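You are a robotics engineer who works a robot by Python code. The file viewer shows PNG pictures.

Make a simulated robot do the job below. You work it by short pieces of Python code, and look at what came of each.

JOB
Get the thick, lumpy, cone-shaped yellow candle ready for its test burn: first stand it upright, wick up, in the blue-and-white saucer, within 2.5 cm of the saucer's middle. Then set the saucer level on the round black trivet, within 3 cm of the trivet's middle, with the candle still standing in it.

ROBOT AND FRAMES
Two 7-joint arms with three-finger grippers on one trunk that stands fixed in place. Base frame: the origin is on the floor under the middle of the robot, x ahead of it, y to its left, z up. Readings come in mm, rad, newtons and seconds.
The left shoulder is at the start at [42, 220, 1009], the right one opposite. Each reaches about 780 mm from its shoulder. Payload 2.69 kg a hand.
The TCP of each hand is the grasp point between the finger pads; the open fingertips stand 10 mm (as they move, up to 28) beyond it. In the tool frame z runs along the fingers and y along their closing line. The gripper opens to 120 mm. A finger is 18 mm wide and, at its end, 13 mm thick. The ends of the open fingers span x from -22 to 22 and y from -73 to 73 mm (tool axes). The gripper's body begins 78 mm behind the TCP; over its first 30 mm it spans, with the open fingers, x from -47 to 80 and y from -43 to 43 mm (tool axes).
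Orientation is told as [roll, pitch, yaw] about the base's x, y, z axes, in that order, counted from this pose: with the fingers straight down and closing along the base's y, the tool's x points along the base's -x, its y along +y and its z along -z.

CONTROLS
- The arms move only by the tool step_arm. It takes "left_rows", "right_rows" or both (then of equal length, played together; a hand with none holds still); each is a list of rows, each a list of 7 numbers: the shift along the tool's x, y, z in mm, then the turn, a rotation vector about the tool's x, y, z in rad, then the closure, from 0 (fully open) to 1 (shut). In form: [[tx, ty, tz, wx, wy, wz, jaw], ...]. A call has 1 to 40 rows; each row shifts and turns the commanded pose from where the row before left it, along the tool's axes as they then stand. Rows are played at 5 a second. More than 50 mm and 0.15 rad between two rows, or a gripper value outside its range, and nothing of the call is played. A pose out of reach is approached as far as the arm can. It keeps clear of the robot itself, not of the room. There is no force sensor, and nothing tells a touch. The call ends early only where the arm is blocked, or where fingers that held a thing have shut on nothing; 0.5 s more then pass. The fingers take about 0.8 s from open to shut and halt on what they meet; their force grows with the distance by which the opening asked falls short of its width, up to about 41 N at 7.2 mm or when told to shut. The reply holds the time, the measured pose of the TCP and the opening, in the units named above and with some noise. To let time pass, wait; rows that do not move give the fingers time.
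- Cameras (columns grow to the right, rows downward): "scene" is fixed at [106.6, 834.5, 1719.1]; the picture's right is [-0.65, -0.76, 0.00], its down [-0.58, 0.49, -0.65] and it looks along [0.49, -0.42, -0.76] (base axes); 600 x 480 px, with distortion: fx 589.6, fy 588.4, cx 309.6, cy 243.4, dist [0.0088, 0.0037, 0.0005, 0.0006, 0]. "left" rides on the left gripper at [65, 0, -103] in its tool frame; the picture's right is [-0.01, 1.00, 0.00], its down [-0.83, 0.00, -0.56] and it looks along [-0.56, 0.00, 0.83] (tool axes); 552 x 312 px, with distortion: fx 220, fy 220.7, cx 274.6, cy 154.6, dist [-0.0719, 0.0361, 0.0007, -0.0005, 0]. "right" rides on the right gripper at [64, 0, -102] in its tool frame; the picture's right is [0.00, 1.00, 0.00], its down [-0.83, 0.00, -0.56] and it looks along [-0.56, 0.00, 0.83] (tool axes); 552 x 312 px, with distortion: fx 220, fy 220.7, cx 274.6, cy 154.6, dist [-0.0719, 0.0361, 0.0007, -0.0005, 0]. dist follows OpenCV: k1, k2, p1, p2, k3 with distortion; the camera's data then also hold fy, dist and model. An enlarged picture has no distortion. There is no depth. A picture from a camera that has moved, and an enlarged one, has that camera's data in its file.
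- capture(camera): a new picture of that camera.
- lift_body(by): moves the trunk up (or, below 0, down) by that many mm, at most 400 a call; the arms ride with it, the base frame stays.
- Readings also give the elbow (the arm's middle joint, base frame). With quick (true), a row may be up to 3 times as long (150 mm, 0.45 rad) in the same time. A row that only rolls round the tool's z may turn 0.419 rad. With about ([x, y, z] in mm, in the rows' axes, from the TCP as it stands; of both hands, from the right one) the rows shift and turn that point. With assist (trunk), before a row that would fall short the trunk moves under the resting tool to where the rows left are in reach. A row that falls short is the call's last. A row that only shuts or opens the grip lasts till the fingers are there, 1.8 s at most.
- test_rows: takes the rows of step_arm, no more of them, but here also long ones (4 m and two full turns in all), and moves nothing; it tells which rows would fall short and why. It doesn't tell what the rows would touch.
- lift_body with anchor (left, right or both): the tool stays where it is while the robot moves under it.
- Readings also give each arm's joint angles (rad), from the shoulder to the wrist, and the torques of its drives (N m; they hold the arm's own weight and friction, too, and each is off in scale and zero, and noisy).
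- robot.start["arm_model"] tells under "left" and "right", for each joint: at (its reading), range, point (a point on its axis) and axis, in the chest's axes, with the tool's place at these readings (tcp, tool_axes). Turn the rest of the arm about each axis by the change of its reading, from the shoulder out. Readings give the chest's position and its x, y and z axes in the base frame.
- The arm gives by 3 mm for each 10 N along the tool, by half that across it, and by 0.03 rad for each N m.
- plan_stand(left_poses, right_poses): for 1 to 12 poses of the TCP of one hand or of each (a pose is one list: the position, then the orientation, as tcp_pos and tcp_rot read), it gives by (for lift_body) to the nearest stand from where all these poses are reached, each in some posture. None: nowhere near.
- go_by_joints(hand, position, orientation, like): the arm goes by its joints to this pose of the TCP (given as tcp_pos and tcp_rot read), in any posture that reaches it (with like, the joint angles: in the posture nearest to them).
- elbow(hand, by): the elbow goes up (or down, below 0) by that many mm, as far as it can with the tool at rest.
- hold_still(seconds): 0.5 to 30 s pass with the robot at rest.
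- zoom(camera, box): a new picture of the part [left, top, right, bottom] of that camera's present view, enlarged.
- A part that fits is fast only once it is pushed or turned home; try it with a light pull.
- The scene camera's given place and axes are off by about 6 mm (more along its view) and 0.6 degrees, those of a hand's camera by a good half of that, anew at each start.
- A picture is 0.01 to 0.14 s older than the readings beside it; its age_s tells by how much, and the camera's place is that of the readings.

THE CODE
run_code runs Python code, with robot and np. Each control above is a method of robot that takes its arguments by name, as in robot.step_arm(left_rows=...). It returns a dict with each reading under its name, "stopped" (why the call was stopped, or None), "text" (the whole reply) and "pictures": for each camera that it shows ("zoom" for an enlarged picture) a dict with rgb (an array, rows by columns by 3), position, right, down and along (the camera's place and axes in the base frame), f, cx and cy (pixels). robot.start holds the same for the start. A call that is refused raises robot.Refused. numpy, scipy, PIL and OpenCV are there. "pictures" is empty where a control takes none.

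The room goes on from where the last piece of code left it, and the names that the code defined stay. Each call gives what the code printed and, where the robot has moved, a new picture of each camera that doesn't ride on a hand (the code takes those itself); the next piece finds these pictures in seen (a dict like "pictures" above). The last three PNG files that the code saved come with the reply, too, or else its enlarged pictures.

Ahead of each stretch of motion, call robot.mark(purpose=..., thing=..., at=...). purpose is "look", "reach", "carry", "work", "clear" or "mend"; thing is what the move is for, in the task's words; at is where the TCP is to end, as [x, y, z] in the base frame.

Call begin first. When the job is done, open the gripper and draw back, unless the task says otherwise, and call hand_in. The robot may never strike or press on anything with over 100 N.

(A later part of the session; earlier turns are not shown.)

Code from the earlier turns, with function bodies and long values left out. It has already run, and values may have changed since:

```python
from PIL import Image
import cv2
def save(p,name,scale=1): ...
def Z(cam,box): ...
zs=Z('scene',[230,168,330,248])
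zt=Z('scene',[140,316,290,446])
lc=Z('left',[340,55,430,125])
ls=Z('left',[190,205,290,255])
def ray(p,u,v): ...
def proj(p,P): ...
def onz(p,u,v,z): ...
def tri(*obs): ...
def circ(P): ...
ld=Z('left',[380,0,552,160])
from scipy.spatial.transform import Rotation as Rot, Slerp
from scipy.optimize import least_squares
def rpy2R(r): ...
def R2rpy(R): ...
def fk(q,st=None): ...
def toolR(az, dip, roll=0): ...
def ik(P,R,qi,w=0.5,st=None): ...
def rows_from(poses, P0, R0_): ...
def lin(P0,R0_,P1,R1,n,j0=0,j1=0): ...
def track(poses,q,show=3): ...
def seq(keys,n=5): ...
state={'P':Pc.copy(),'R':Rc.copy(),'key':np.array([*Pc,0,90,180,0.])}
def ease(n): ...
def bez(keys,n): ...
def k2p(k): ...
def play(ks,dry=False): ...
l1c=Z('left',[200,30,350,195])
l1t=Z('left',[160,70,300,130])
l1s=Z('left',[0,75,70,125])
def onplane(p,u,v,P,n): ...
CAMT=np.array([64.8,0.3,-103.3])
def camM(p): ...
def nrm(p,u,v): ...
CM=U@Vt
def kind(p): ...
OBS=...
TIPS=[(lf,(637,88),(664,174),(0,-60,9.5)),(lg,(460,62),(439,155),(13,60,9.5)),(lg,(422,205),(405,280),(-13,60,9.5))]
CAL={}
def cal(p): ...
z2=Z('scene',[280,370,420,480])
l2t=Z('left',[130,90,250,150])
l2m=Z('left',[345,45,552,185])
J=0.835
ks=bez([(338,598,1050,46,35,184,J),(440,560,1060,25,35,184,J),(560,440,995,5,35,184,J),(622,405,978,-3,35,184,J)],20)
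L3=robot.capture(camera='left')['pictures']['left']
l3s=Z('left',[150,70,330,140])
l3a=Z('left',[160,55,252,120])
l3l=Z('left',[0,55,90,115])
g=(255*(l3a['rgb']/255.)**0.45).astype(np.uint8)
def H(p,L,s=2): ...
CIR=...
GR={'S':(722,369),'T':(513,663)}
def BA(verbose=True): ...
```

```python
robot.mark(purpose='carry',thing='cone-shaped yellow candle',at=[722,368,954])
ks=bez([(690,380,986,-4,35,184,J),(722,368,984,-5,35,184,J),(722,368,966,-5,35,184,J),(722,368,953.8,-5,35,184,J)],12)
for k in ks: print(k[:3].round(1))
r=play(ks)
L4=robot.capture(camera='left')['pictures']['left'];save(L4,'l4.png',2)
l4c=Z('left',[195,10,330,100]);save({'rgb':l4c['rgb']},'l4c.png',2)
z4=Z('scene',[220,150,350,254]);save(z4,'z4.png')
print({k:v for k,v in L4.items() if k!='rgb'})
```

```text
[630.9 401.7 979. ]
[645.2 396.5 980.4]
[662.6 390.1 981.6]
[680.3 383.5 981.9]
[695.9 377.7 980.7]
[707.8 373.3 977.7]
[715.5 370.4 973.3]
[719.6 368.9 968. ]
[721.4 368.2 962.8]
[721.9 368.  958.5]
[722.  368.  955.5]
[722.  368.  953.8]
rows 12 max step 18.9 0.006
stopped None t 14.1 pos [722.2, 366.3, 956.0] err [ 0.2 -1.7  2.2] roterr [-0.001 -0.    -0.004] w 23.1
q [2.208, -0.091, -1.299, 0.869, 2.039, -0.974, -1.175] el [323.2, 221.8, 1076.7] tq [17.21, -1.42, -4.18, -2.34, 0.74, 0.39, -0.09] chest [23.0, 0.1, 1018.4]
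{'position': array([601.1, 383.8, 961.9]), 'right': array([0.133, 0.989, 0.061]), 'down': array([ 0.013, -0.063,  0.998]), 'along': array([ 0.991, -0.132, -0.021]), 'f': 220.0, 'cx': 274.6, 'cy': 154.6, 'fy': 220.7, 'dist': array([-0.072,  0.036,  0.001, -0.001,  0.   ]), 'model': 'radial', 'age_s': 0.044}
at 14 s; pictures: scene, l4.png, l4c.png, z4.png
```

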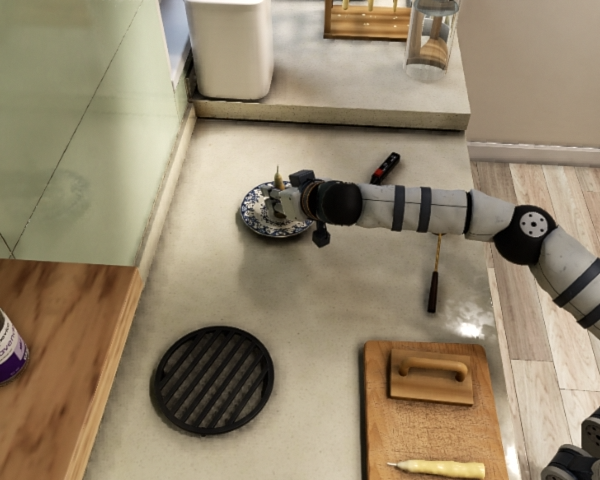

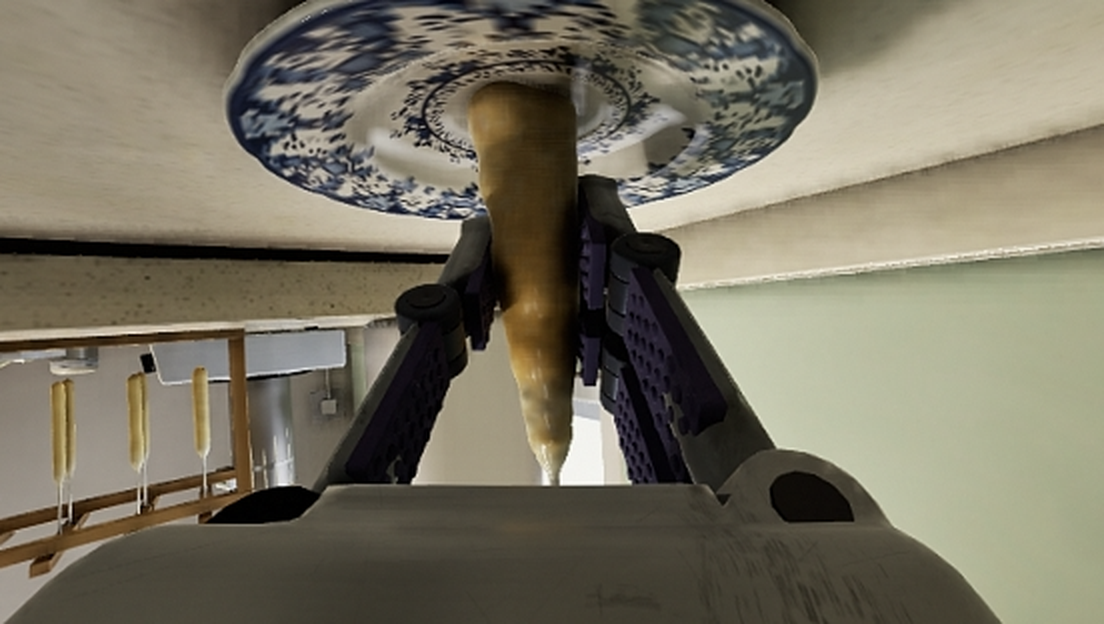

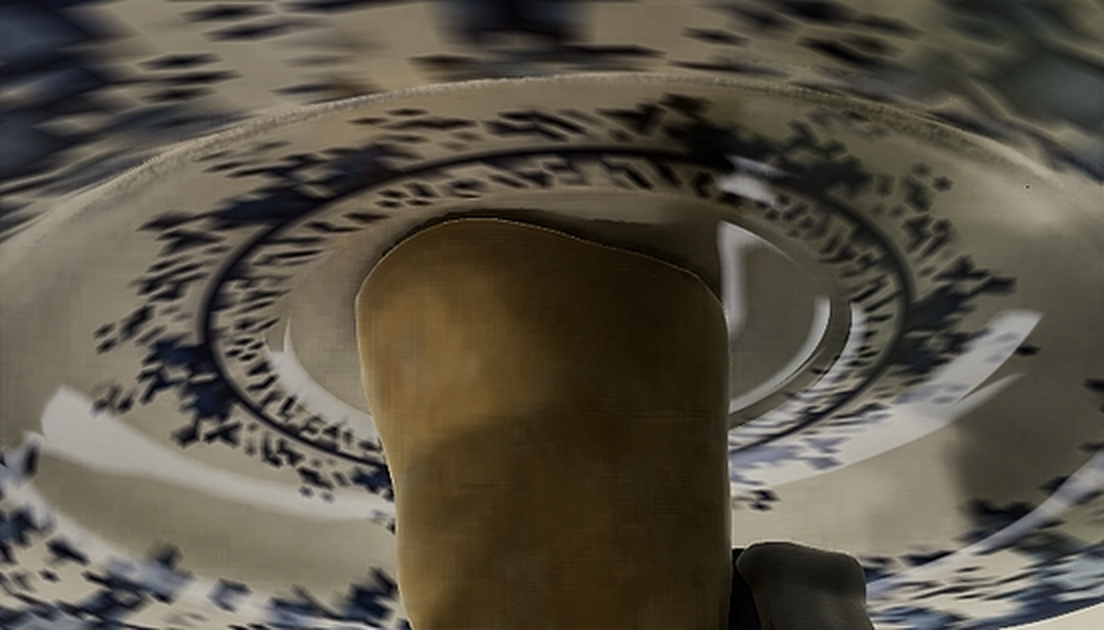

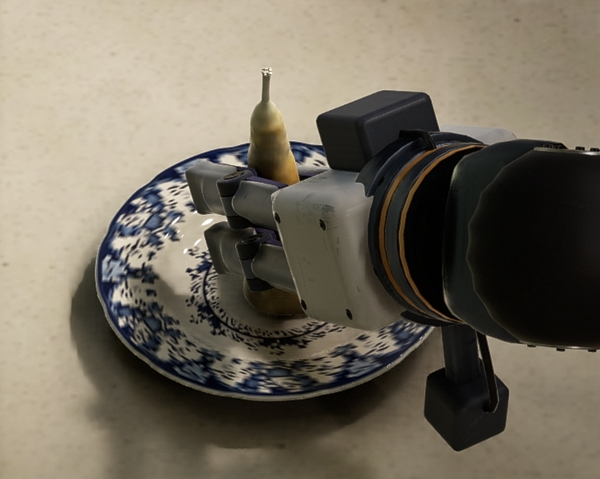

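```python
l4a=Z('left',[100,0,260,115]);save(l4a,'l4a.png',2)
l4b=Z('left',[270,0,425,115]);save(l4b,'l4b.png',2)
Image.fromarray(z2['rgb'][90:370,70:400]).resize((1320,1120),Image.LANCZOS).save('fing.png')
```

```text
at 14 s; pictures: l4a.png, l4b.png, fing.png
```

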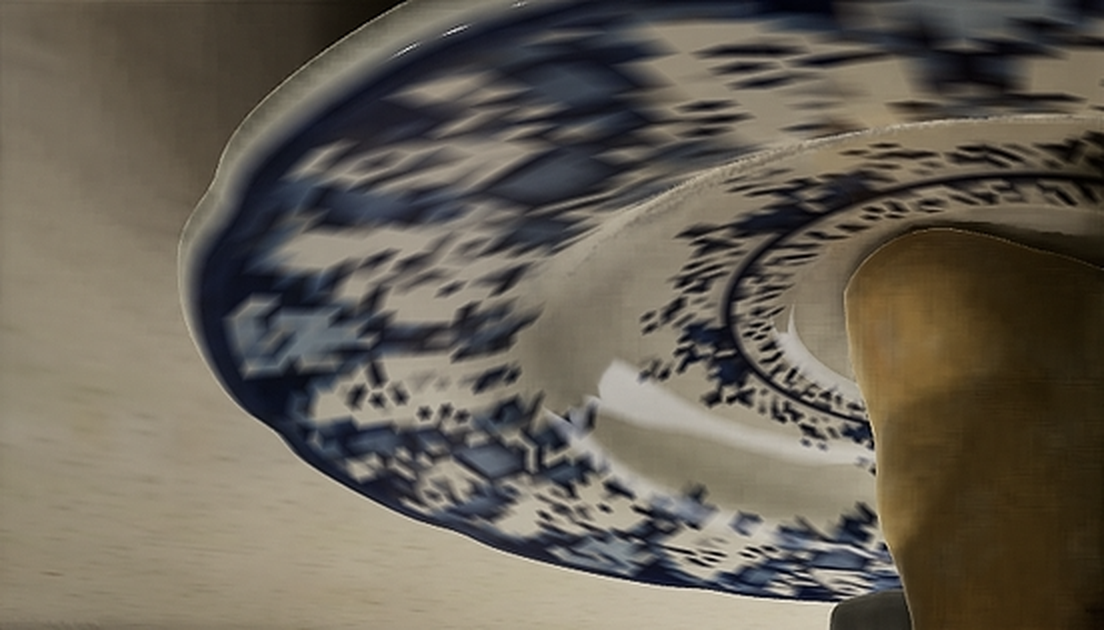

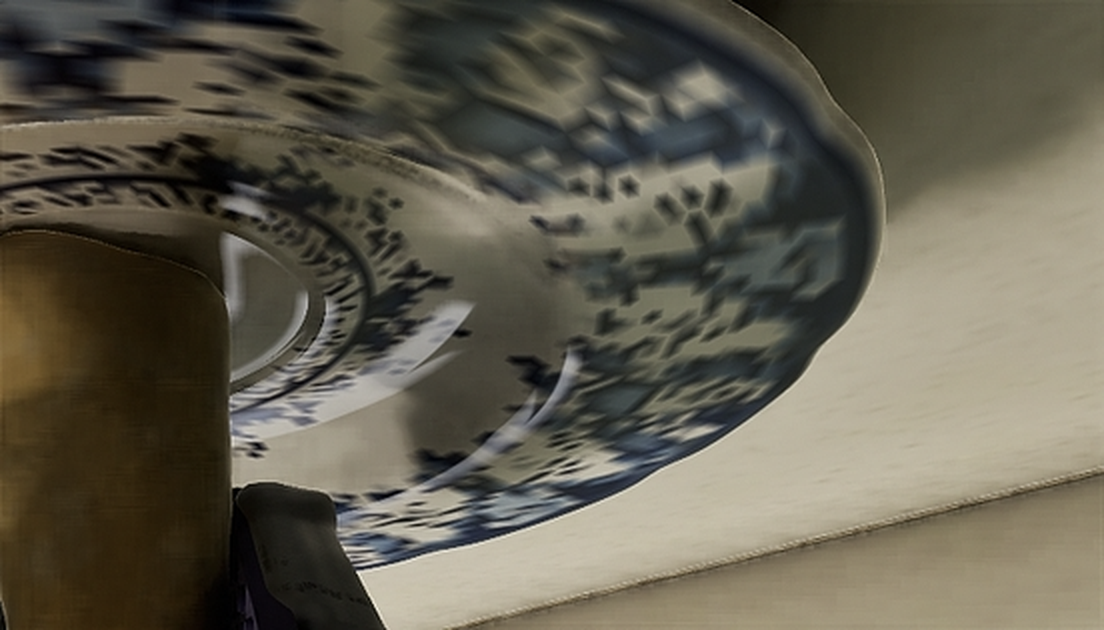

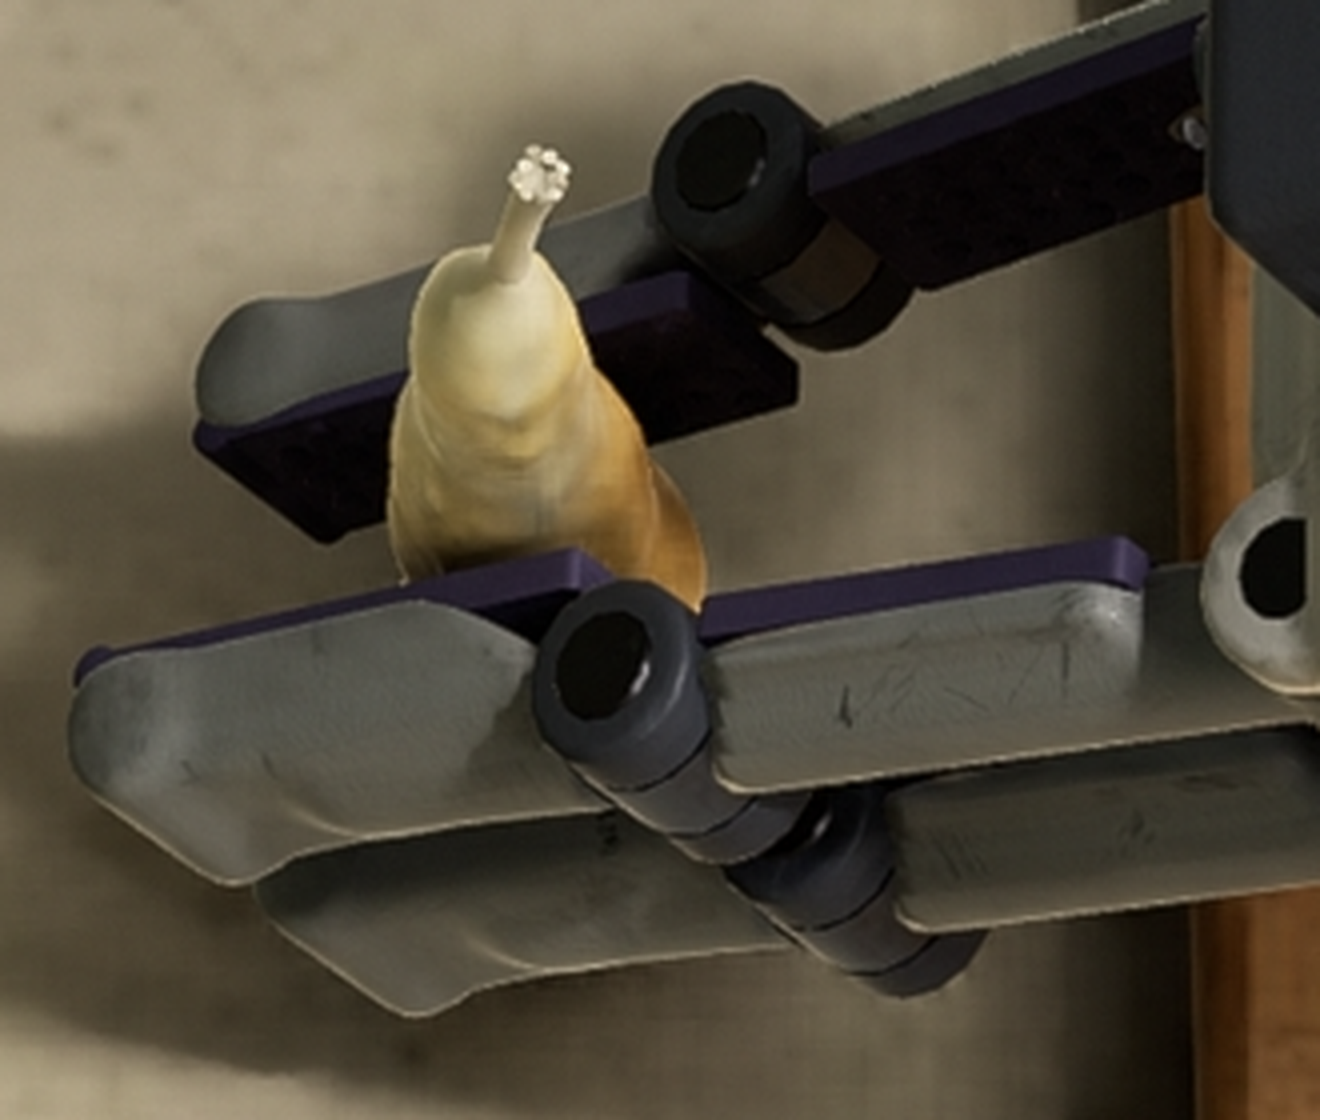

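```python
CIR['rim'][3].extend(H(l4a,[(520,10),(400,57),(290,135),(200,280),(235,398),(330,476),(430,523),(560,567),(700,591),(820,602)])+H(l4b,[(700,25),(790,92),(866,200),(845,315),(770,405),(620,488),(480,542),(370,568)]))
CIR['ring'][3].extend(H(l4c,[(205,325),(250,245),(350,192),(470,160),(600,150),(800,190),(880,245),(909,310),(860,390),(760,445),(340,455),(250,402)]))
CIR['shoulder'][3].extend(H(l4c,[(100,185),(250,120),(420,88),(600,75),(800,88),(950,130)])+H(l4a,[(565,430),(630,485),(730,525)])+H(l4b,[(572,365),(520,440),(440,485)]))
CIR['rimlow'][3].extend(H(l4a,[(400,3),(310,58),(240,122)])+H(l4b,[(740,5),(800,50)]))
X=BA()
robot.mark(purpose='clear',thing='cone-shaped yellow candle',at=[645,375,975])
k0=state['key'].copy()
ks=[np.r_[k0[:6],j] for j in (0.78,0.72,0.65,0.6)]
state['key']=ks[-1].copy()
ks+=bez([(690,371,966,-5,35,183,0.56),(645,375,975,-5,32,176,0.56)],7)
r=play(ks)
L5=robot.capture(camera='left')['pictures']['left'];save(L5,'l5.png',2)
z5=Z('scene',[220,150,350,254]);save(z5,'z5.png')
print({k:v for k,v in L5.items() if k!='rgb'})
```

```text
cost 64.44521086622564 169
l [ 2.993  3.059 -3.088  0.001  0.003  0.002]
s [ 1.773  2.65  -3.964 -0.001  0.005  0.002]
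r [ 1.455  0.341 -3.463 -0.001  0.005  0.001]
wicktip [ 340.4  597.  1022.8] [0.7 0.9 0.8]
wickbase [ 341.9  598.7 1006.3] [0.8 0.9 0.8]
foot [450.6 605.3 899.8] [1.4 1.1 0.9]
thinwick [251.8 564.9 926.3] [0.9 1.4 1.2]
lighter [646.3 238.  911. ] [1.5 1.6 1.1]
snuffer [383.2 320.3 906.4] [1.3 1.5 2.5]
boardc [408.6 450.3 912.5] [1.4 1.3 2.5]
floatc [317.8 490.6 924.3] [1.4 1.5 4. ]
floatc2 [284.1 351.  924. ] [1.1 1.5 2.4]
mbox [288.2 672.8 900.9] [2.3 8.  3.3]
mboxtop [285.  658.5 924.7] [0.8 1.7 1.1]
mboxtop2 [320.6 715.8 920. ] [0.9 2.  1.1]
rim [919.8  72. ] [0.6 0.4]
ring [906.3  29.6] [0.7 0.3]
flat [905.3  23.2] [0.7 0.4]
shoulder [915.4  50.9] [0.7 0.4]
rimlow [917.7  72.9] [0.7 0.6]
trivin [917.6  80.2] [0.7 0.4]
S [723.1 367.8] [1.2 0.6]
T [513.4 663.3] [1.3 1. ]
rows 11 max step 16.2 0.036
stopped None t 17.7 pos [645.5, 373.0, 974.8] err [ 0.5 -2.  -0.2] roterr [-0.    -0.001 -0.001] w 51.3
q [2.365, -0.276, -1.253, 1.44, 2.166, -1.154, -1.393] el [310.4, 164.9, 1113.2] tq [15.77, -0.69, -6.32, -3.53, 1.11, 0.07, -0.04] chest [24.0, 0.1, 1015.6]
{'position': array([523.5, 381.1, 975.1]), 'right': array([ 0.054,  0.997, -0.055]), 'down': array([-0.029,  0.056,  0.998]), 'along': array([ 0.998, -0.053,  0.032]), 'f': 220.0, 'cx': 274.6, 'cy': 154.6, 'fy': 220.7, 'dist': array([-0.072,  0.036,  0.001, -0.001,  0.   ]), 'model': 'radial', 'age_s': 0.055}
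at 18 s; pictures: scene, l5.png, z5.png
```

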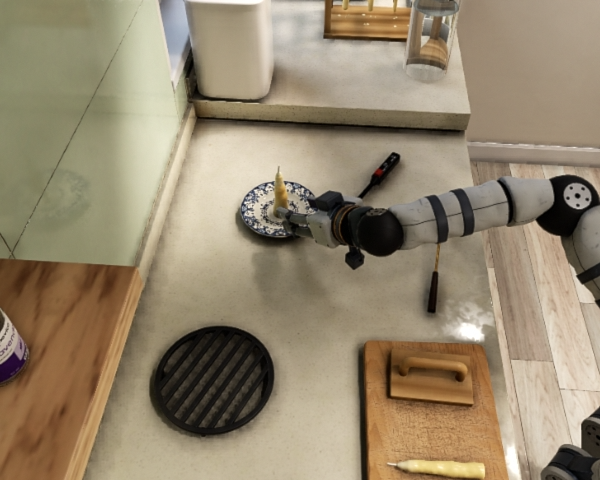

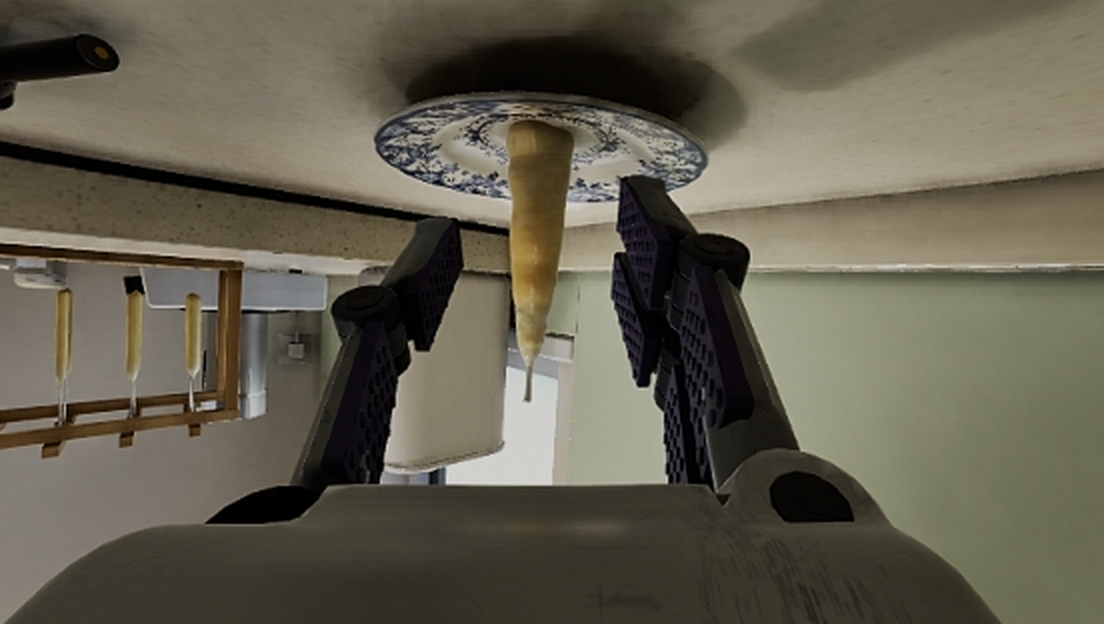

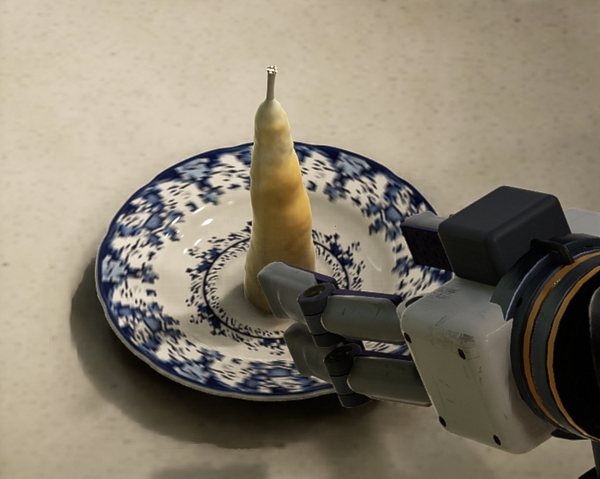

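```python
l5s=Z('left',[180,10,362,110]);g=(255*(l5s['rgb']/255.)**0.5).astype(np.uint8);save({'rgb':g},'l5s.png',2)
l5w=Z('left',[230,140,300,210])
print('wick',tri((cal(L5),263.5,200),(cal(z5),272,70)))
st=state['last'];qn=np.array(st['left_joint angles'])
SC=np.r_[X['S'],0];TC=np.r_[X['T'],0]
def at(C,az,rad,z): return C-rad*np.array([np.cos(np.radians(az)),np.sin(np.radians(az)),0])+[0,0,z]
for a1,a2 in ((-15,25),(-8,30),(0,35)):
    keys=[tuple(state['key'][:6]),(*at(SC,a1,112,932),a1,15,90),(*at(SC,a1,84,928),a1,15,90),(*at(SC,a1,84,1000),a1,12,90),(*at(TC,a2,84,1000),a2,12,90),(*at(TC,a2,84,938),a2,12,90),(*at(TC,a2,125,947),a2,12,90),(*at(TC,a2,170,1040),a2,20,90)]
    ps=seq(keys);print(a1,a2);track(ps,qn,5)
    print(robot.test_rows(left_rows=rows_from(ps,state['P'],state['R']))['text'][:400])
```

```text
wick (array([ 721. ,  366.5, 1026.3]), [0.2, 0.2])
-15 25
4 [ 2.49  0.05 -0.81  1.58  2.32 -1.3  -0.63] 0.0 el [ 301.  255. 1140.] wr [409. 452. 989.]
9 [ 2.44  0.05 -0.79  1.46  2.34 -1.22 -0.58] 0.0 el [ 307.  255. 1127.] wr [436. 445. 985.]
14 [ 2.57  0.03 -0.84  1.47  2.28 -1.22 -0.48] 0.0 el [ 290.  248. 1161.] wr [ 434.  445. 1046.]
19 [ 2.72  0.23 -1.18  1.88  2.45 -1.2  -0.62] 0.0 el [ 249.  311. 1194.] wr [ 242.  537. 1046.]
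24 [ 2.6   0.32 -1.07  1.88  2.58 -1.28 -0.75] 0.0 el [ 265.  333. 1161.] wr [242. 537. 984.]
29 [ 2.66  0.29 -1.14  2.04  2.53 -1.39 -0.78] 0.0 el [ 256.  328. 1176.] wr [205. 519. 993.]
34 [ 2.86  0.07 -1.44  2.09  2.11 -1.28 -0.47] 0.0 el [ 223.  266. 1234.] wr [ 172.  504. 1115.]
every row is in reach
-8 30
4 [ 2.53 -0.06 -0.78  1.72  2.46 -1.21 -0.67] 0.0 el [ 298.  223. 1151.] wr [401. 413. 989.]
9 [ 2.48 -0.05 -0.76  1.6   2.48 -1.13 -0.63] 0.0 el [ 304.  225. 1138.] wr [429. 409. 985.]
14 [ 2.61 -0.08 -0.8   1.6   2.4  -1.11 -0.53] 0.0 el [ 284.  218. 1173.] wr [ 426.  410. 1046.]
19 [ 2.72  0.16 -1.14  1.94  2.55 -1.11 -0.64] 0.0 el [ 254.  290. 1198.] wr [ 254.  513. 1046.]
24 [ 2.59  0.24 -1.04  1.94  2.69 -1.21 -0.76] 0.0 el [ 273.  311. 1162.] wr [254. 513. 984.]
29 [ 2.65  0.2  -1.09  2.11  2.66 -1.32 -0.79] 0.0 el [ 265.  302. 1179.] wr [218. 493. 993.]
34 [ 2.9  -0.03 -1.36  2.17  2.18 -1.13 -0.48] 0.0 el [ 217.  238. 1243.] wr [ 187.  475. 1115.]
every row is in reach
0 35
4 [ 2.55 -0.19 -0.74  1.83  2.65 -1.1  -0.68] 0.0 el [ 293.  182. 1155.] wr [398. 368. 989.]
9 [ 2.5  -0.17 -0.74  1.7   2.65 -1.02 -0.65] 0.0 el [ 300.  188. 1143.] wr [426. 368. 985.]
14 [ 2.64 -0.2  -0.77  1.71  2.56 -0.98 -0.56] 0.0 el [ 278.  182. 1178.] wr [ 424.  368. 1046.]
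19 [ 2.71  0.08 -1.1   1.98  2.66 -1.01 -0.66] 0.0 el [ 260.  268. 1198.] wr [ 268.  491. 1046.]
24 [ 2.56  0.15 -1.02  1.98  2.82 -1.13 -0.75] 0.0 el [ 283.  287. 1160.] wr [268. 491. 984.]
29 [ 2.62  0.1  -1.05  2.16  2.79 -1.23 -0.77] 0.0 el [ 275.  274. 1177.] wr [234. 468. 993.]
34 [ 2.95 -0.12 -1.26  2.23  2.27 -0.96 -0.5 ] 0.0 el [ 209.  212. 1249.] wr [ 204.  447. 1115.]
every row is in reach
at 18 s; pictures: scene, l5s.png
```

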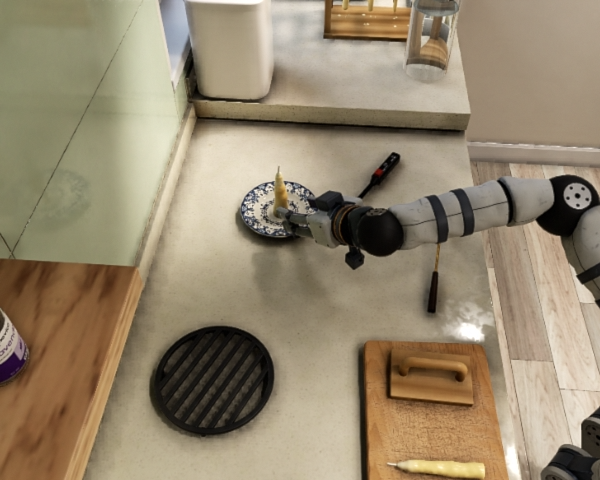

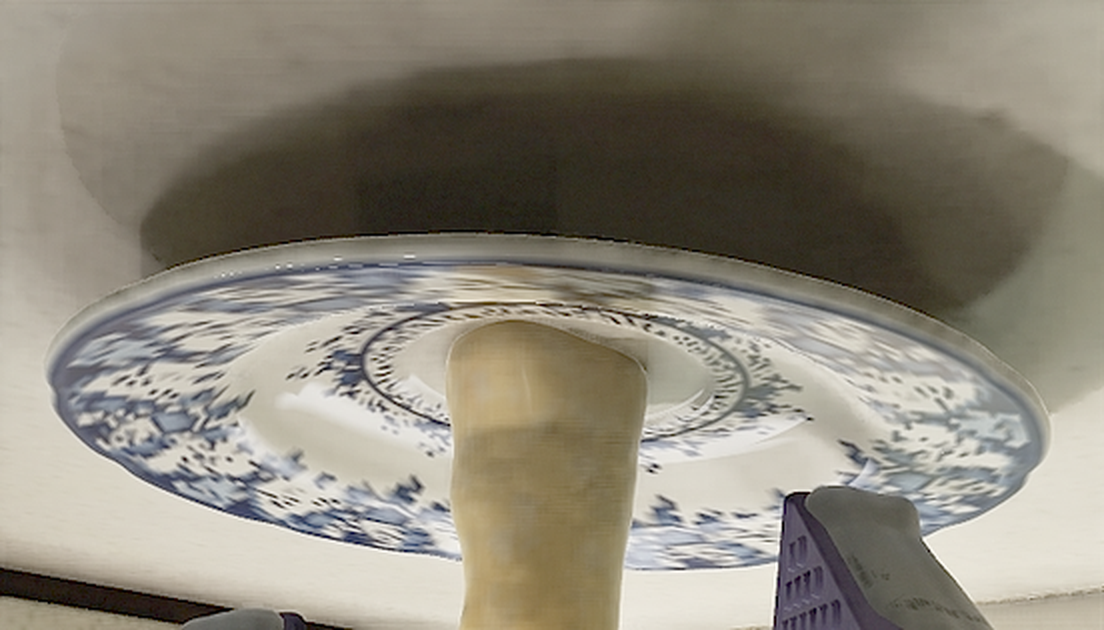

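```python
import itertools
def box(xr,yr,zr,n=(3,3,4)): return np.array(list(itertools.product(np.linspace(*xr,n[0]),np.linspace(*yr,n[1]),np.linspace(*zr,n[2]))))
def hand(k):
    P,R,j=k2p(k);h=60*(1-j);t=28-18*(h/60)**2.5
    th=np.linspace(0,2*np.pi,16,endpoint=False)
    parts={'fing':np.r_[box((-22,22),(h,h+13),(t-48,t),(5,2,6)),box((-9,9),(-h-13,-h),(t-48,t)),box((-24,24),(h,h+20),(t-58,t-46))],
     'body':box((-47,30),(-43,43),(-125,-78),(5,5,4)),'cam':box((55,88),(-12,12),(-128,-96)),
     'wrist':np.concatenate([np.c_[42*np.cos(th),42*np.sin(th),np.full(16,z)] for z in (-135,-160,-200,-220,-250)])}
    return {n:P+p@R.T for n,p in parts.items()}
def segd(p,a,b):
    a=np.array(a,float);b=np.array(b,float);t=np.clip((p[:,:2]-a)@(b-a)/((b-a)@(b-a)),0,1);return np.linalg.norm(p[:,:2]-a-t[:,None]*(b-a),axis=1)
def ground(p,saucer=SC,sz=920):
    g=np.full(len(p),900.);s=p[:,0]+p[:,1];d=p[:,0]-p[:,1]
    g[(s<875)&(d<-28)]=917
    g[(s<822)&(d<-55)&(d>-185)]=928
    g[segd(p,(328,448),(262,385))<22]=970
    g[segd(p,(250,564),(161,474))<18]=938
    g[segd(p,(383,320),(500,190))<25]=935
    g[np.linalg.norm(p[:,:2]-TC[:2],axis=1)<92]=918
    if saucer is not None:
        rr=np.linalg.norm(p[:,:2]-saucer[:2],axis=1);g[rr<76]=sz;g[rr<22]=sz+110
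    return g
def clear(ks,**kw):
    for k in ks: print(k.round(2),{n:round(float((p[:,2]-ground(p,**kw)).min()),1) for n,p in hand(k).items()})
A1=-10
ks=bez([(615,381,978,-7,27,140,0.75),(*at(SC,A1,116,950),A1,18,95,0.883),(*at(SC,A1,109,930),A1,15,90,0.883)],22)
clear(ks);play(ks,dry=True)
```

```text
[643.65 375.27 975.12  -5.09  31.77 174.35   0.57] {'fing': 20.8, 'body': 87.2, 'cam': 50.2, 'wrist': 110.7}
[641.69 375.69 975.21  -5.23  31.41 171.87   0.58] {'fing': 29.4, 'body': 85.3, 'cam': 49.5, 'wrist': 110.1}
[639.21 376.23 975.19  -5.42  30.93 168.55   0.6 ] {'fing': 28.4, 'body': 82.7, 'cam': 48.5, 'wrist': 109.2}
[636.33 376.91 974.96  -5.66  30.3  164.42   0.62] {'fing': 27.2, 'body': 79.4, 'cam': 47.4, 'wrist': 107.1}
[633.19 377.71 974.41  -5.94  29.54 159.54   0.64] {'fing': 32.9, 'body': 75.3, 'cam': 46.4, 'wrist': 104.5}
[629.93 378.6  973.45  -6.27  28.64 153.98   0.67] {'fing': 30.5, 'body': 70.6, 'cam': 45.4, 'wrist': 101.4}
[626.71 379.57 971.99  -6.64  27.62 147.88   0.69] {'fing': 28.1, 'body': 65.4, 'cam': 44.8, 'wrist': 97.9}
[623.66 380.59 970.01  -7.03  26.49 141.37   0.72] {'fing': 25.8, 'body': 59.8, 'cam': 44.6, 'wrist': 92.9}
[620.9  381.63 967.5   -7.44  25.28 134.65   0.74] {'fing': 23.6, 'body': 54.1, 'cam': 44.9, 'wrist': 87.2}
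[618.51 382.64 964.51  -7.85  24.02 127.92   0.77] {'fing': 21.6, 'body': 48.4, 'cam': 45.6, 'wrist': 81.4}
[616.56 383.59 961.12  -8.25  22.75 121.38   0.79] {'fing': 19.8, 'body': 43.0, 'cam': 46.5, 'wrist': 75.1}
[615.08 384.45 957.45  -8.62  21.5  115.22   0.81] {'fing': 18.2, 'body': 38.0, 'cam': 47.6, 'wrist': 67.9}
[614.05 385.2  953.61  -8.96  20.32 109.63   0.83] {'fing': 16.6, 'body': 33.3, 'cam': 48.6, 'wrist': 61.1}
[613.45 385.81 949.75  -9.25  19.22 104.73   0.85] {'fing': 15.0, 'body': 29.0, 'cam': 49.3, 'wrist': 54.9}
[613.23 386.27 946.01  -9.49  18.25 100.6    0.86] {'fing': 13.4, 'body': 25.0, 'cam': 49.5, 'wrist': 49.1}
[613.31 386.6  942.49  -9.68  17.4   97.27   0.87] {'fing': 11.7, 'body': 21.5, 'cam': 49.2, 'wrist': 43.1}
[613.62 386.8  939.31  -9.81  16.7   94.71   0.87] {'fing': 10.0, 'body': 18.3, 'cam': 48.5, 'wrist': 38.0}
[614.06 386.89 936.52  -9.91  16.13  92.84   0.88] {'fing': 8.3, 'body': 15.5, 'cam': 47.5, 'wrist': 33.7}
[614.57 386.9  934.18  -9.96  15.69  91.56   0.88] {'fing': 6.7, 'body': 13.1, 'cam': 46.3, 'wrist': 30.3}
[615.06 386.87 932.31  -9.99  15.37  90.74   0.88] {'fing': 5.3, 'body': 11.1, 'cam': 45.1, 'wrist': 27.6}
[615.49 386.82 930.92 -10.    15.14  90.26   0.88] {'fing': 4.2, 'body': 9.7, 'cam': 44.0, 'wrist': 25.6}
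[615.79 386.77 930.   -10.    15.    90.     0.88] {'fing': 3.4, 'body': 8.7, 'cam': 43.3, 'wrist': 24.4}
rows 22 max step 4.1 0.117
every row is in reach
at 18 s; pictures: scene
```

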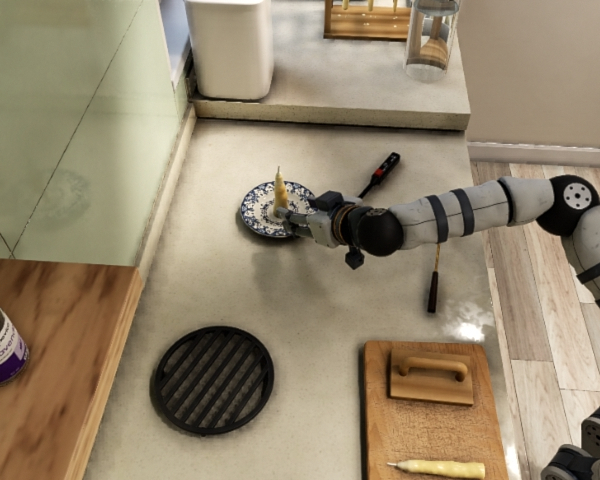

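```python
ks=bez([(615,381,978,-7,27,140,0.75),(*at(SC,A1,116,950),A1,18,95,0.875),(*at(SC,A1,109,930),A1,15,90,0.875)],19)
js=np.r_[0.56,0.56,np.linspace(0.56,0.875,10)[1:],[0.875]*8]
for k,j in zip(ks,js):k[6]=j
robot.mark(purpose='reach',thing='blue-and-white saucer',at=[float(v) for v in at(SC,A1,84,927)])
r=play(ks)
L6=robot.capture(camera='left')['pictures']['left']
def up(p,name,s=2,gam=0.7): save({'rgb':np.rot90((255*(p['rgb']/255.)**gam),-1)},name,s)
up(L6,'l6.png')
l6s=Z('left',[225,90,385,260]);save(l6s,'l6s.png',2)
z6=Z('scene',[230,160,380,280]);save(z6,'z6.png',2)
print({k:v for k,v in L6.items() if k!='rgb'})
```

```text
rows 19 max step 4.7 0.135
stopped None t 21.9 pos [616.5, 385.5, 931.1] err [ 0.7 -1.3  1.1] roterr [-0.003  0.002 -0.002] w 15.2
q [2.505, -0.037, -0.796, 1.667, 2.429, -1.232, -0.637] el [301.6, 228.8, 1145.5] tq [14.41, -1.8, -3.91, -4.73, 1.14, -0.9, -0.1] chest [24.2, 0.0, 1015.3]
{'position': array([508.7, 340.2, 959. ]), 'right': array([-0.257,  0.048, -0.965]), 'down': array([-0.381,  0.913,  0.147]), 'along': array([ 0.888,  0.406, -0.216]), 'f': 220.0, 'cx': 274.6, 'cy': 154.6, 'fy': 220.7, 'dist': array([-0.072,  0.036,  0.001, -0.001,  0.   ]), 'model': 'radial', 'age_s': 0.035}
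at 22 s; pictures: scene, l6.png, l6s.png, z6.png
```

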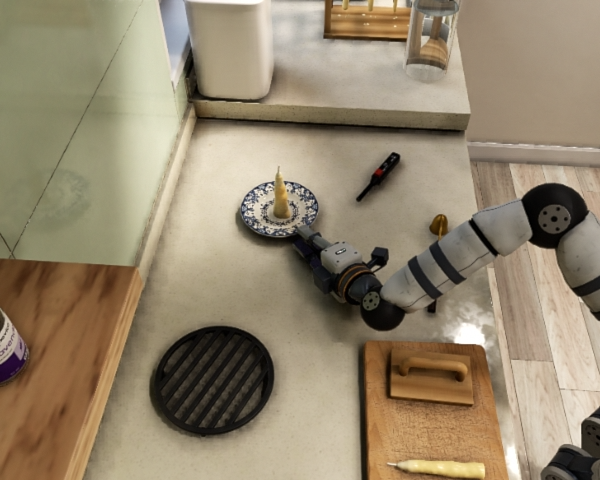

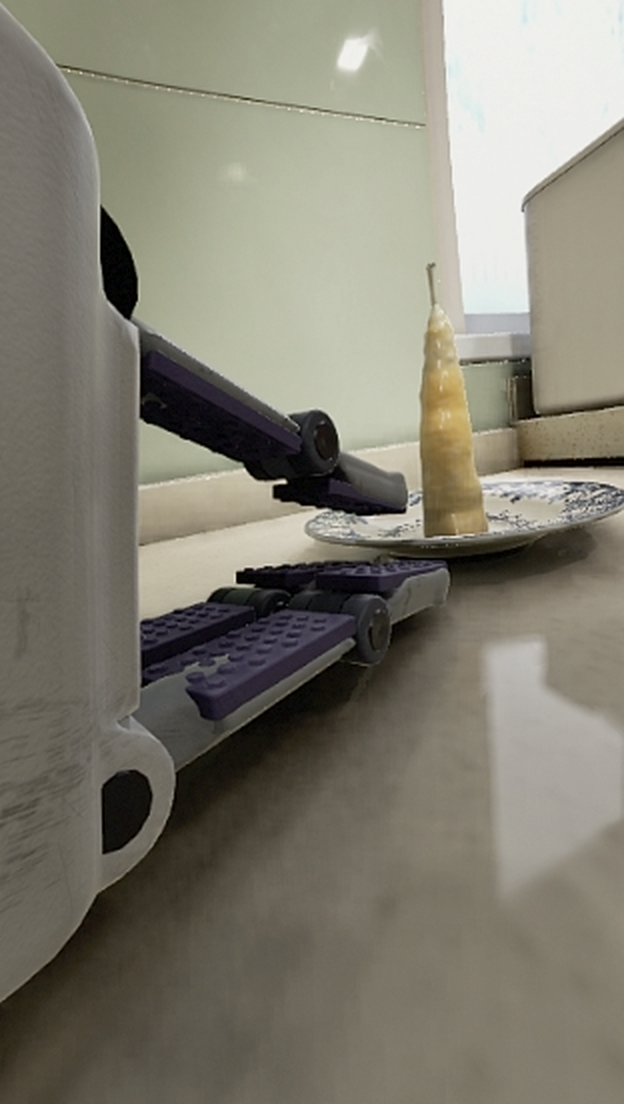

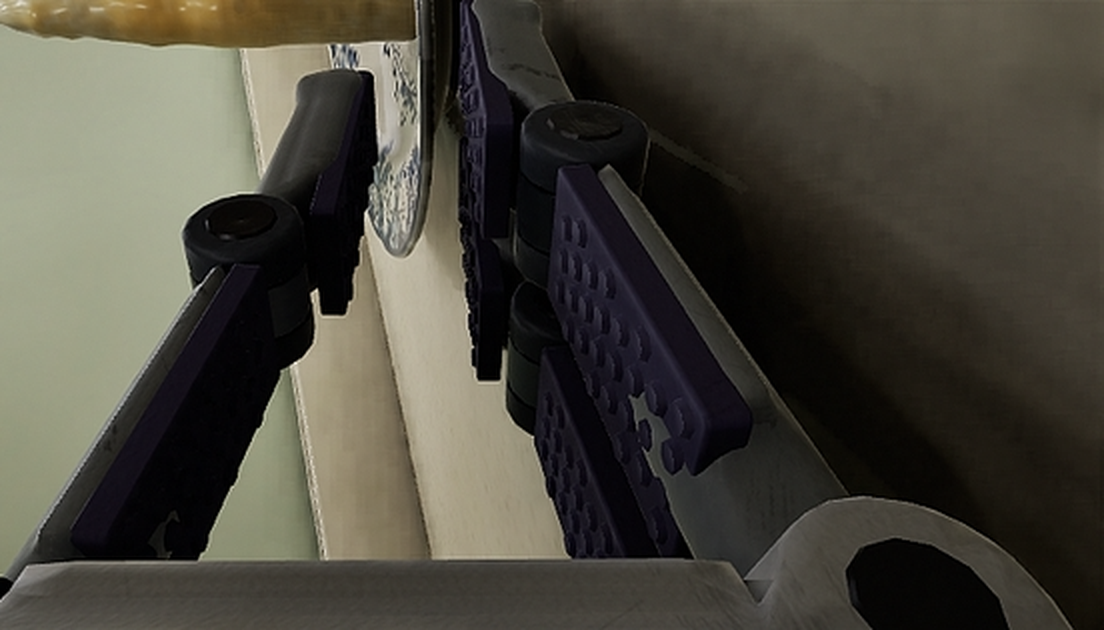

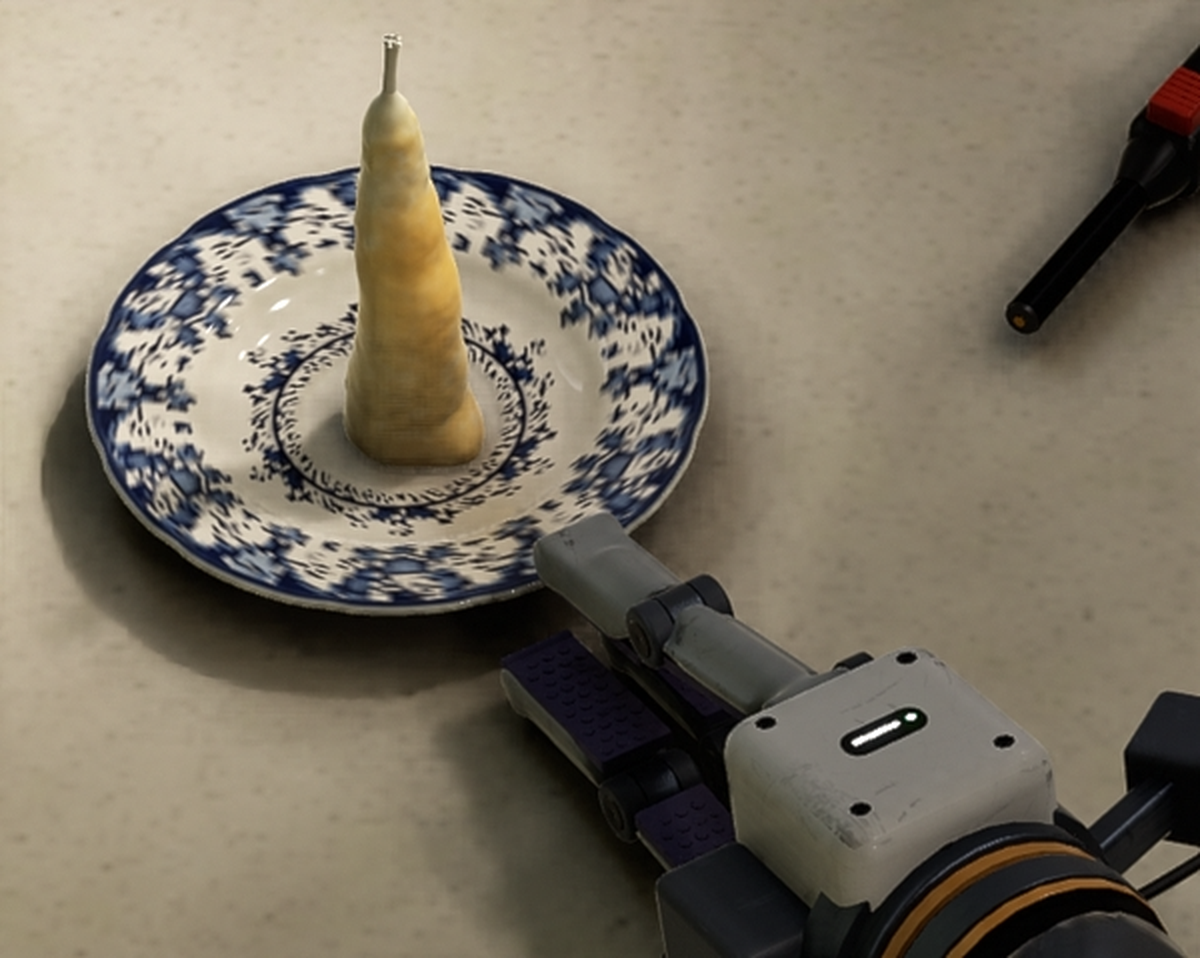

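```python
l6a=Z('left',[235,0,315,90]);l6b=Z('left',[235,75,315,165])
def ring3(C,r,z,n=90):
    t=np.linspace(0,2*np.pi,n,endpoint=False);return np.c_[C[0]+r*np.cos(t),C[1]+r*np.sin(t),np.full(n,z)]
def over(p,sets,name,s=3,gam=0.55,crop=None):
    im=cv2.resize((255*(p['rgb']/255.)**gam).astype(np.uint8),None,fx=s,fy=s,interpolation=cv2.INTER_CUBIC)
    for P,c in sets:
        for u,v in proj(cal(p),P): cv2.circle(im,(int(round((u+.5)*s)),int(round((v+.5)*s))),2,c,-1)
    if crop: im=im[:,crop[0]*s:crop[1]*s]
    if name: Image.fromarray(im).save(name)
    return im
Pm=np.array(r['left_tcp_pos']);Rm=rpy2R(r['left_tcp_rot'])
fb=Pm+np.r_[box((22,22),(7.6,20.6),(-20,28),(1,2,7)),box((9,9),(-20.6,-7.6),(-20,28),(1,2,7))]@Rm.T
sets=[(ring3(SC,72,919.8),(255,0,0)),(ring3(SC,72.9,917.7),(0,255,0)),(ring3(SC,40,900),(0,255,255)),(fb,(255,255,0))]
a=over(l6a,sets,None,crop=(170,400));b=over(l6b,sets,None,crop=(130,420))
Image.fromarray(np.rot90(a,-1)).save('oa.png');Image.fromarray(np.rot90(b,-1)).save('ob.png')
```

```text
at 22 s; pictures: oa.png, ob.png
```

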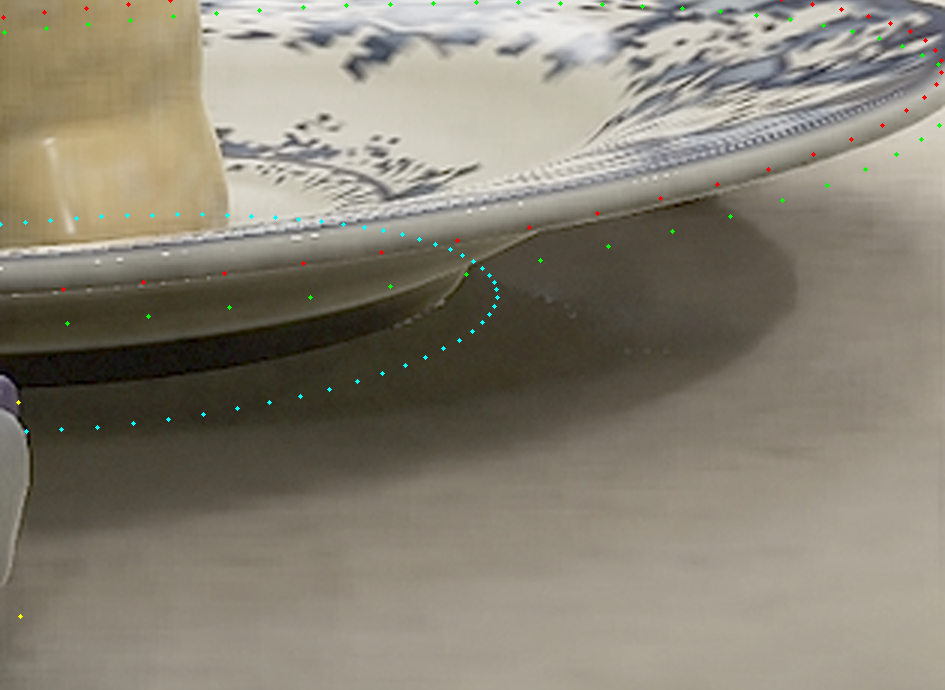

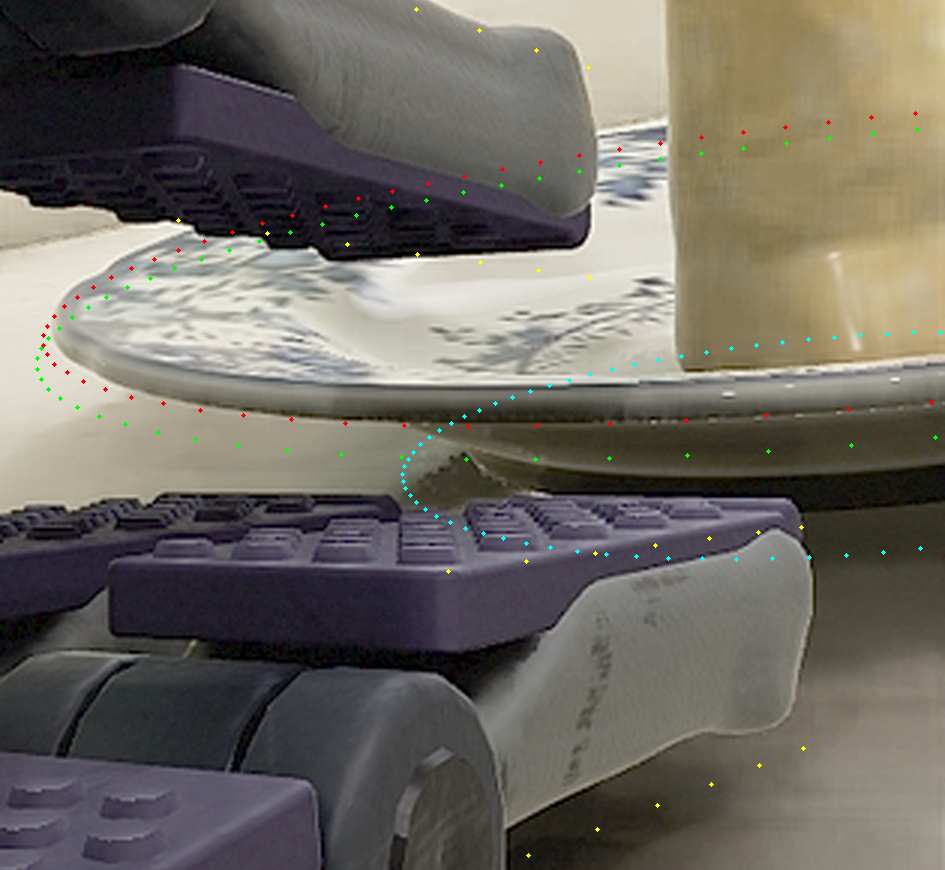

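```python
def UR(p,L,c0): return [(p,y/3+c0-0.33,(944-x)/3-0.33) for x,y in L]
CIR['rim'][3].extend(UR(l6a,[(20,253),(200,238),(400,215),(600,180),(780,135),(900,88)],170)+UR(l6b,[(800,372),(600,382),(400,386),(250,381),(130,358),(100,268),(170,229),(640,124)],130)
  +H(l5s,[(58,380),(110,320),(250,277),(500,264),(700,281),(870,322),(990,380),(1040,440),(980,510),(720,570),(400,552),(200,507),(90,443)]))
CIR['rimlow'][3].extend(UR(l6a,[(20,294),(200,278),(540,229),(700,197),(850,146)],170)+UR(l6b,[(800,413),(600,423),(400,424),(250,415),(130,388)],130)
  +H(l5s,[(130,283),(250,247),(500,233),(700,251),(870,292),(980,345)]))
CIR['footring']=('S',900.5,35,UR(l6a,[(30,387),(150,378),(280,357),(380,328),(440,303)],170)+UR(l6b,[(850,507),(500,487)],130))
CIR['ring'][3].extend(H(l5s,[(362,362),(390,325),(470,305),(600,312),(700,342),(747,385),(700,427),(400,405)]))
OBS['wick2']=[(L5,263.5,200),(z5,272,70),(L6,132,96)]
TIPS.append((l6b,tuple(2*np.array(UR(l6b,[(796,503)],130)[0][1:])),tuple(2*np.array(UR(l6b,[(512,496)],130)[0][1:])),(13,7.6,27.5)))
TIPS.append((l6b,tuple(2*np.array(UR(l6b,[(586,244)],130)[0][1:])),tuple(2*np.array(UR(l6b,[(325,259)],130)[0][1:])),(0,-7.6,27.5)))
X=BA();SC=np.r_[X['S'],0];TC=np.r_[X['T'],0]
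def toolpose(p):
    q=cal(p);M=np.c_[q['right'],q['down'],q['along']];d=CAL['l']
    Mt=CM@Rot.from_rotvec(d[3:]).as_matrix();ct=CAMT+CM@d[:3]
    R=M@Mt.T;return q['position']-R@ct,R
P_,R_=toolpose(L6);print(P_,state['P'],Rot.from_matrix(R_@state['R'].T).as_rotvec())
```

```text
cost 141.0143309750343 232
l [ 3.371  3.506 -2.906  0.     0.002  0.002]
s [ 1.71   2.595 -4.279 -0.     0.005  0.002]
r [ 1.526  0.666 -3.673 -0.001  0.005  0.001]
wicktip [ 340.6  597.  1023.3] [0.7 0.8 0.8]
wickbase [ 342.2  598.8 1006.8] [0.7 0.8 0.8]
foot [450.9 605.4 900.4] [1.4 1.  0.9]
thinwick [252.  565.  926.9] [0.9 1.3 1.2]
lighter [646.4 238.1 911.7] [1.5 1.5 1. ]
snuffer [383.5 320.4 907.1] [1.3 1.5 2.5]
boardc [408.9 450.4 913.2] [1.4 1.3 2.5]
floatc [318.1 490.7 924.9] [1.4 1.4 4. ]
floatc2 [284.5 351.1 924.6] [1.1 1.5 2.4]
mbox [288.3 672.4 901.6] [2.3 8.  3.3]
mboxtop [285.2 658.3 925.3] [0.8 1.7 1.1]
mboxtop2 [320.8 715.6 920.6] [0.9 1.9 1. ]
wick2 [ 721.3  366.5 1027. ] [1.8 0.8 0.9]
rim [920.6  71.9] [0.5 0.4]
ring [907.2  29.6] [0.6 0.2]
flat [906.1  23.2] [0.6 0.4]
shoulder [916.2  50.8] [0.5 0.4]
rimlow [918.1  72.5] [0.5 0.5]
trivin [918.2  80.2] [0.6 0.4]
footring [-145389.  503285.] [2.164e+08 7.445e+08]
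S [723.3 367.8] [1.2 0.4]
T [513.7 663.3] [1.3 0.9]
[617.854 386.954 930.767] [615.792 386.767 930.   ] [-0.004  0.006 -0.   ]
at 22 s; pictures: none, as the robot has not moved
```

```python
fo=CIR.pop('footring')[3]
X=BA(False);SC=np.r_[X['S'],0];TC=np.r_[X['T'],0]
print({k:X[k] for k in ('rim','rimlow','shoulder','S','T','trivin','foot')})
for z in (899,900,901,902,903): print(z,np.array([np.linalg.norm(onz(cal(p),u,v,z)[:2]-SC[:2]) for p,u,v in fo]).round(1))
P_,R_=toolpose(L6);print(P_,state['P'],Rot.from_matrix(R_@state['R'].T).as_rotvec())
print('base corner',tri((cal(l1c),260,18),(cal(lc),150,83)))
```

```text
{'rim': array([920.607,  71.875]), 'rimlow': array([918.157,  72.528]), 'shoulder': array([916.206,  50.824]), 'S': array([723.302, 367.781]), 'T': array([513.676, 663.277]), 'trivin': array([918.211,  80.242]), 'foot': array([450.936, 605.362, 900.399])}
899 [30.1 30.5 31.4 32.7 34.8 29.6 34.2]
900 [33.5 33.7 34.1 34.5 35.7 33.  35.5]
901 [36.8 37.  37.  36.6 37.  36.4 37.2]
902 [40.2 40.3 39.9 38.9 38.5 39.7 39.2]
903 [43.5 43.6 42.9 41.4 40.4 43.1 41.3]
[617.841 386.933 930.767] [615.792 386.767 930.   ] [-0.004  0.006 -0.   ]
base corner (array([335.2, 579.5, 900.7]), [0.0, 0.0])
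at 22 s; pictures: none, as the robot has not moved
```

```python
GP=at(SC,A1,83.2,927.4)
robot.mark(purpose='reach',thing='blue-and-white saucer',at=[float(v) for v in GP])
ks=bez([(*at(SC,A1,100,927.4),A1,15,90,0.875),(*GP,A1,15,90,0.875)],7)
r=play(ks)
L7=robot.capture(camera='left')['pictures']['left']
l7b=Z('left',[225,40,325,190]);up(l7b,'l7b.png',3)
up(L7,'l7.png')
z7=Z('scene',[230,160,380,280]);save(z7,'z7.png',2)
print(toolpose(L7)[0])
```

```text
rows 7 max step 5.4 0.0
stopped None t 23.6 pos [643.2, 380.9, 929.2] err [ 1.8 -1.3  1.8] roterr [-0.001  0.004 -0.004] w 15.2
q [2.468, -0.028, -0.773, 1.557, 2.436, -1.157, -0.6] el [307.4, 231.4, 1134.2] tq [15.44, -1.85, -3.84, -4.48, 1.12, -0.81, -0.04] chest [24.3, 0.0, 1015.3]
[641.697 381.083 927.392]
at 24 s; pictures: scene, l7b.png, l7.png, z7.png
```

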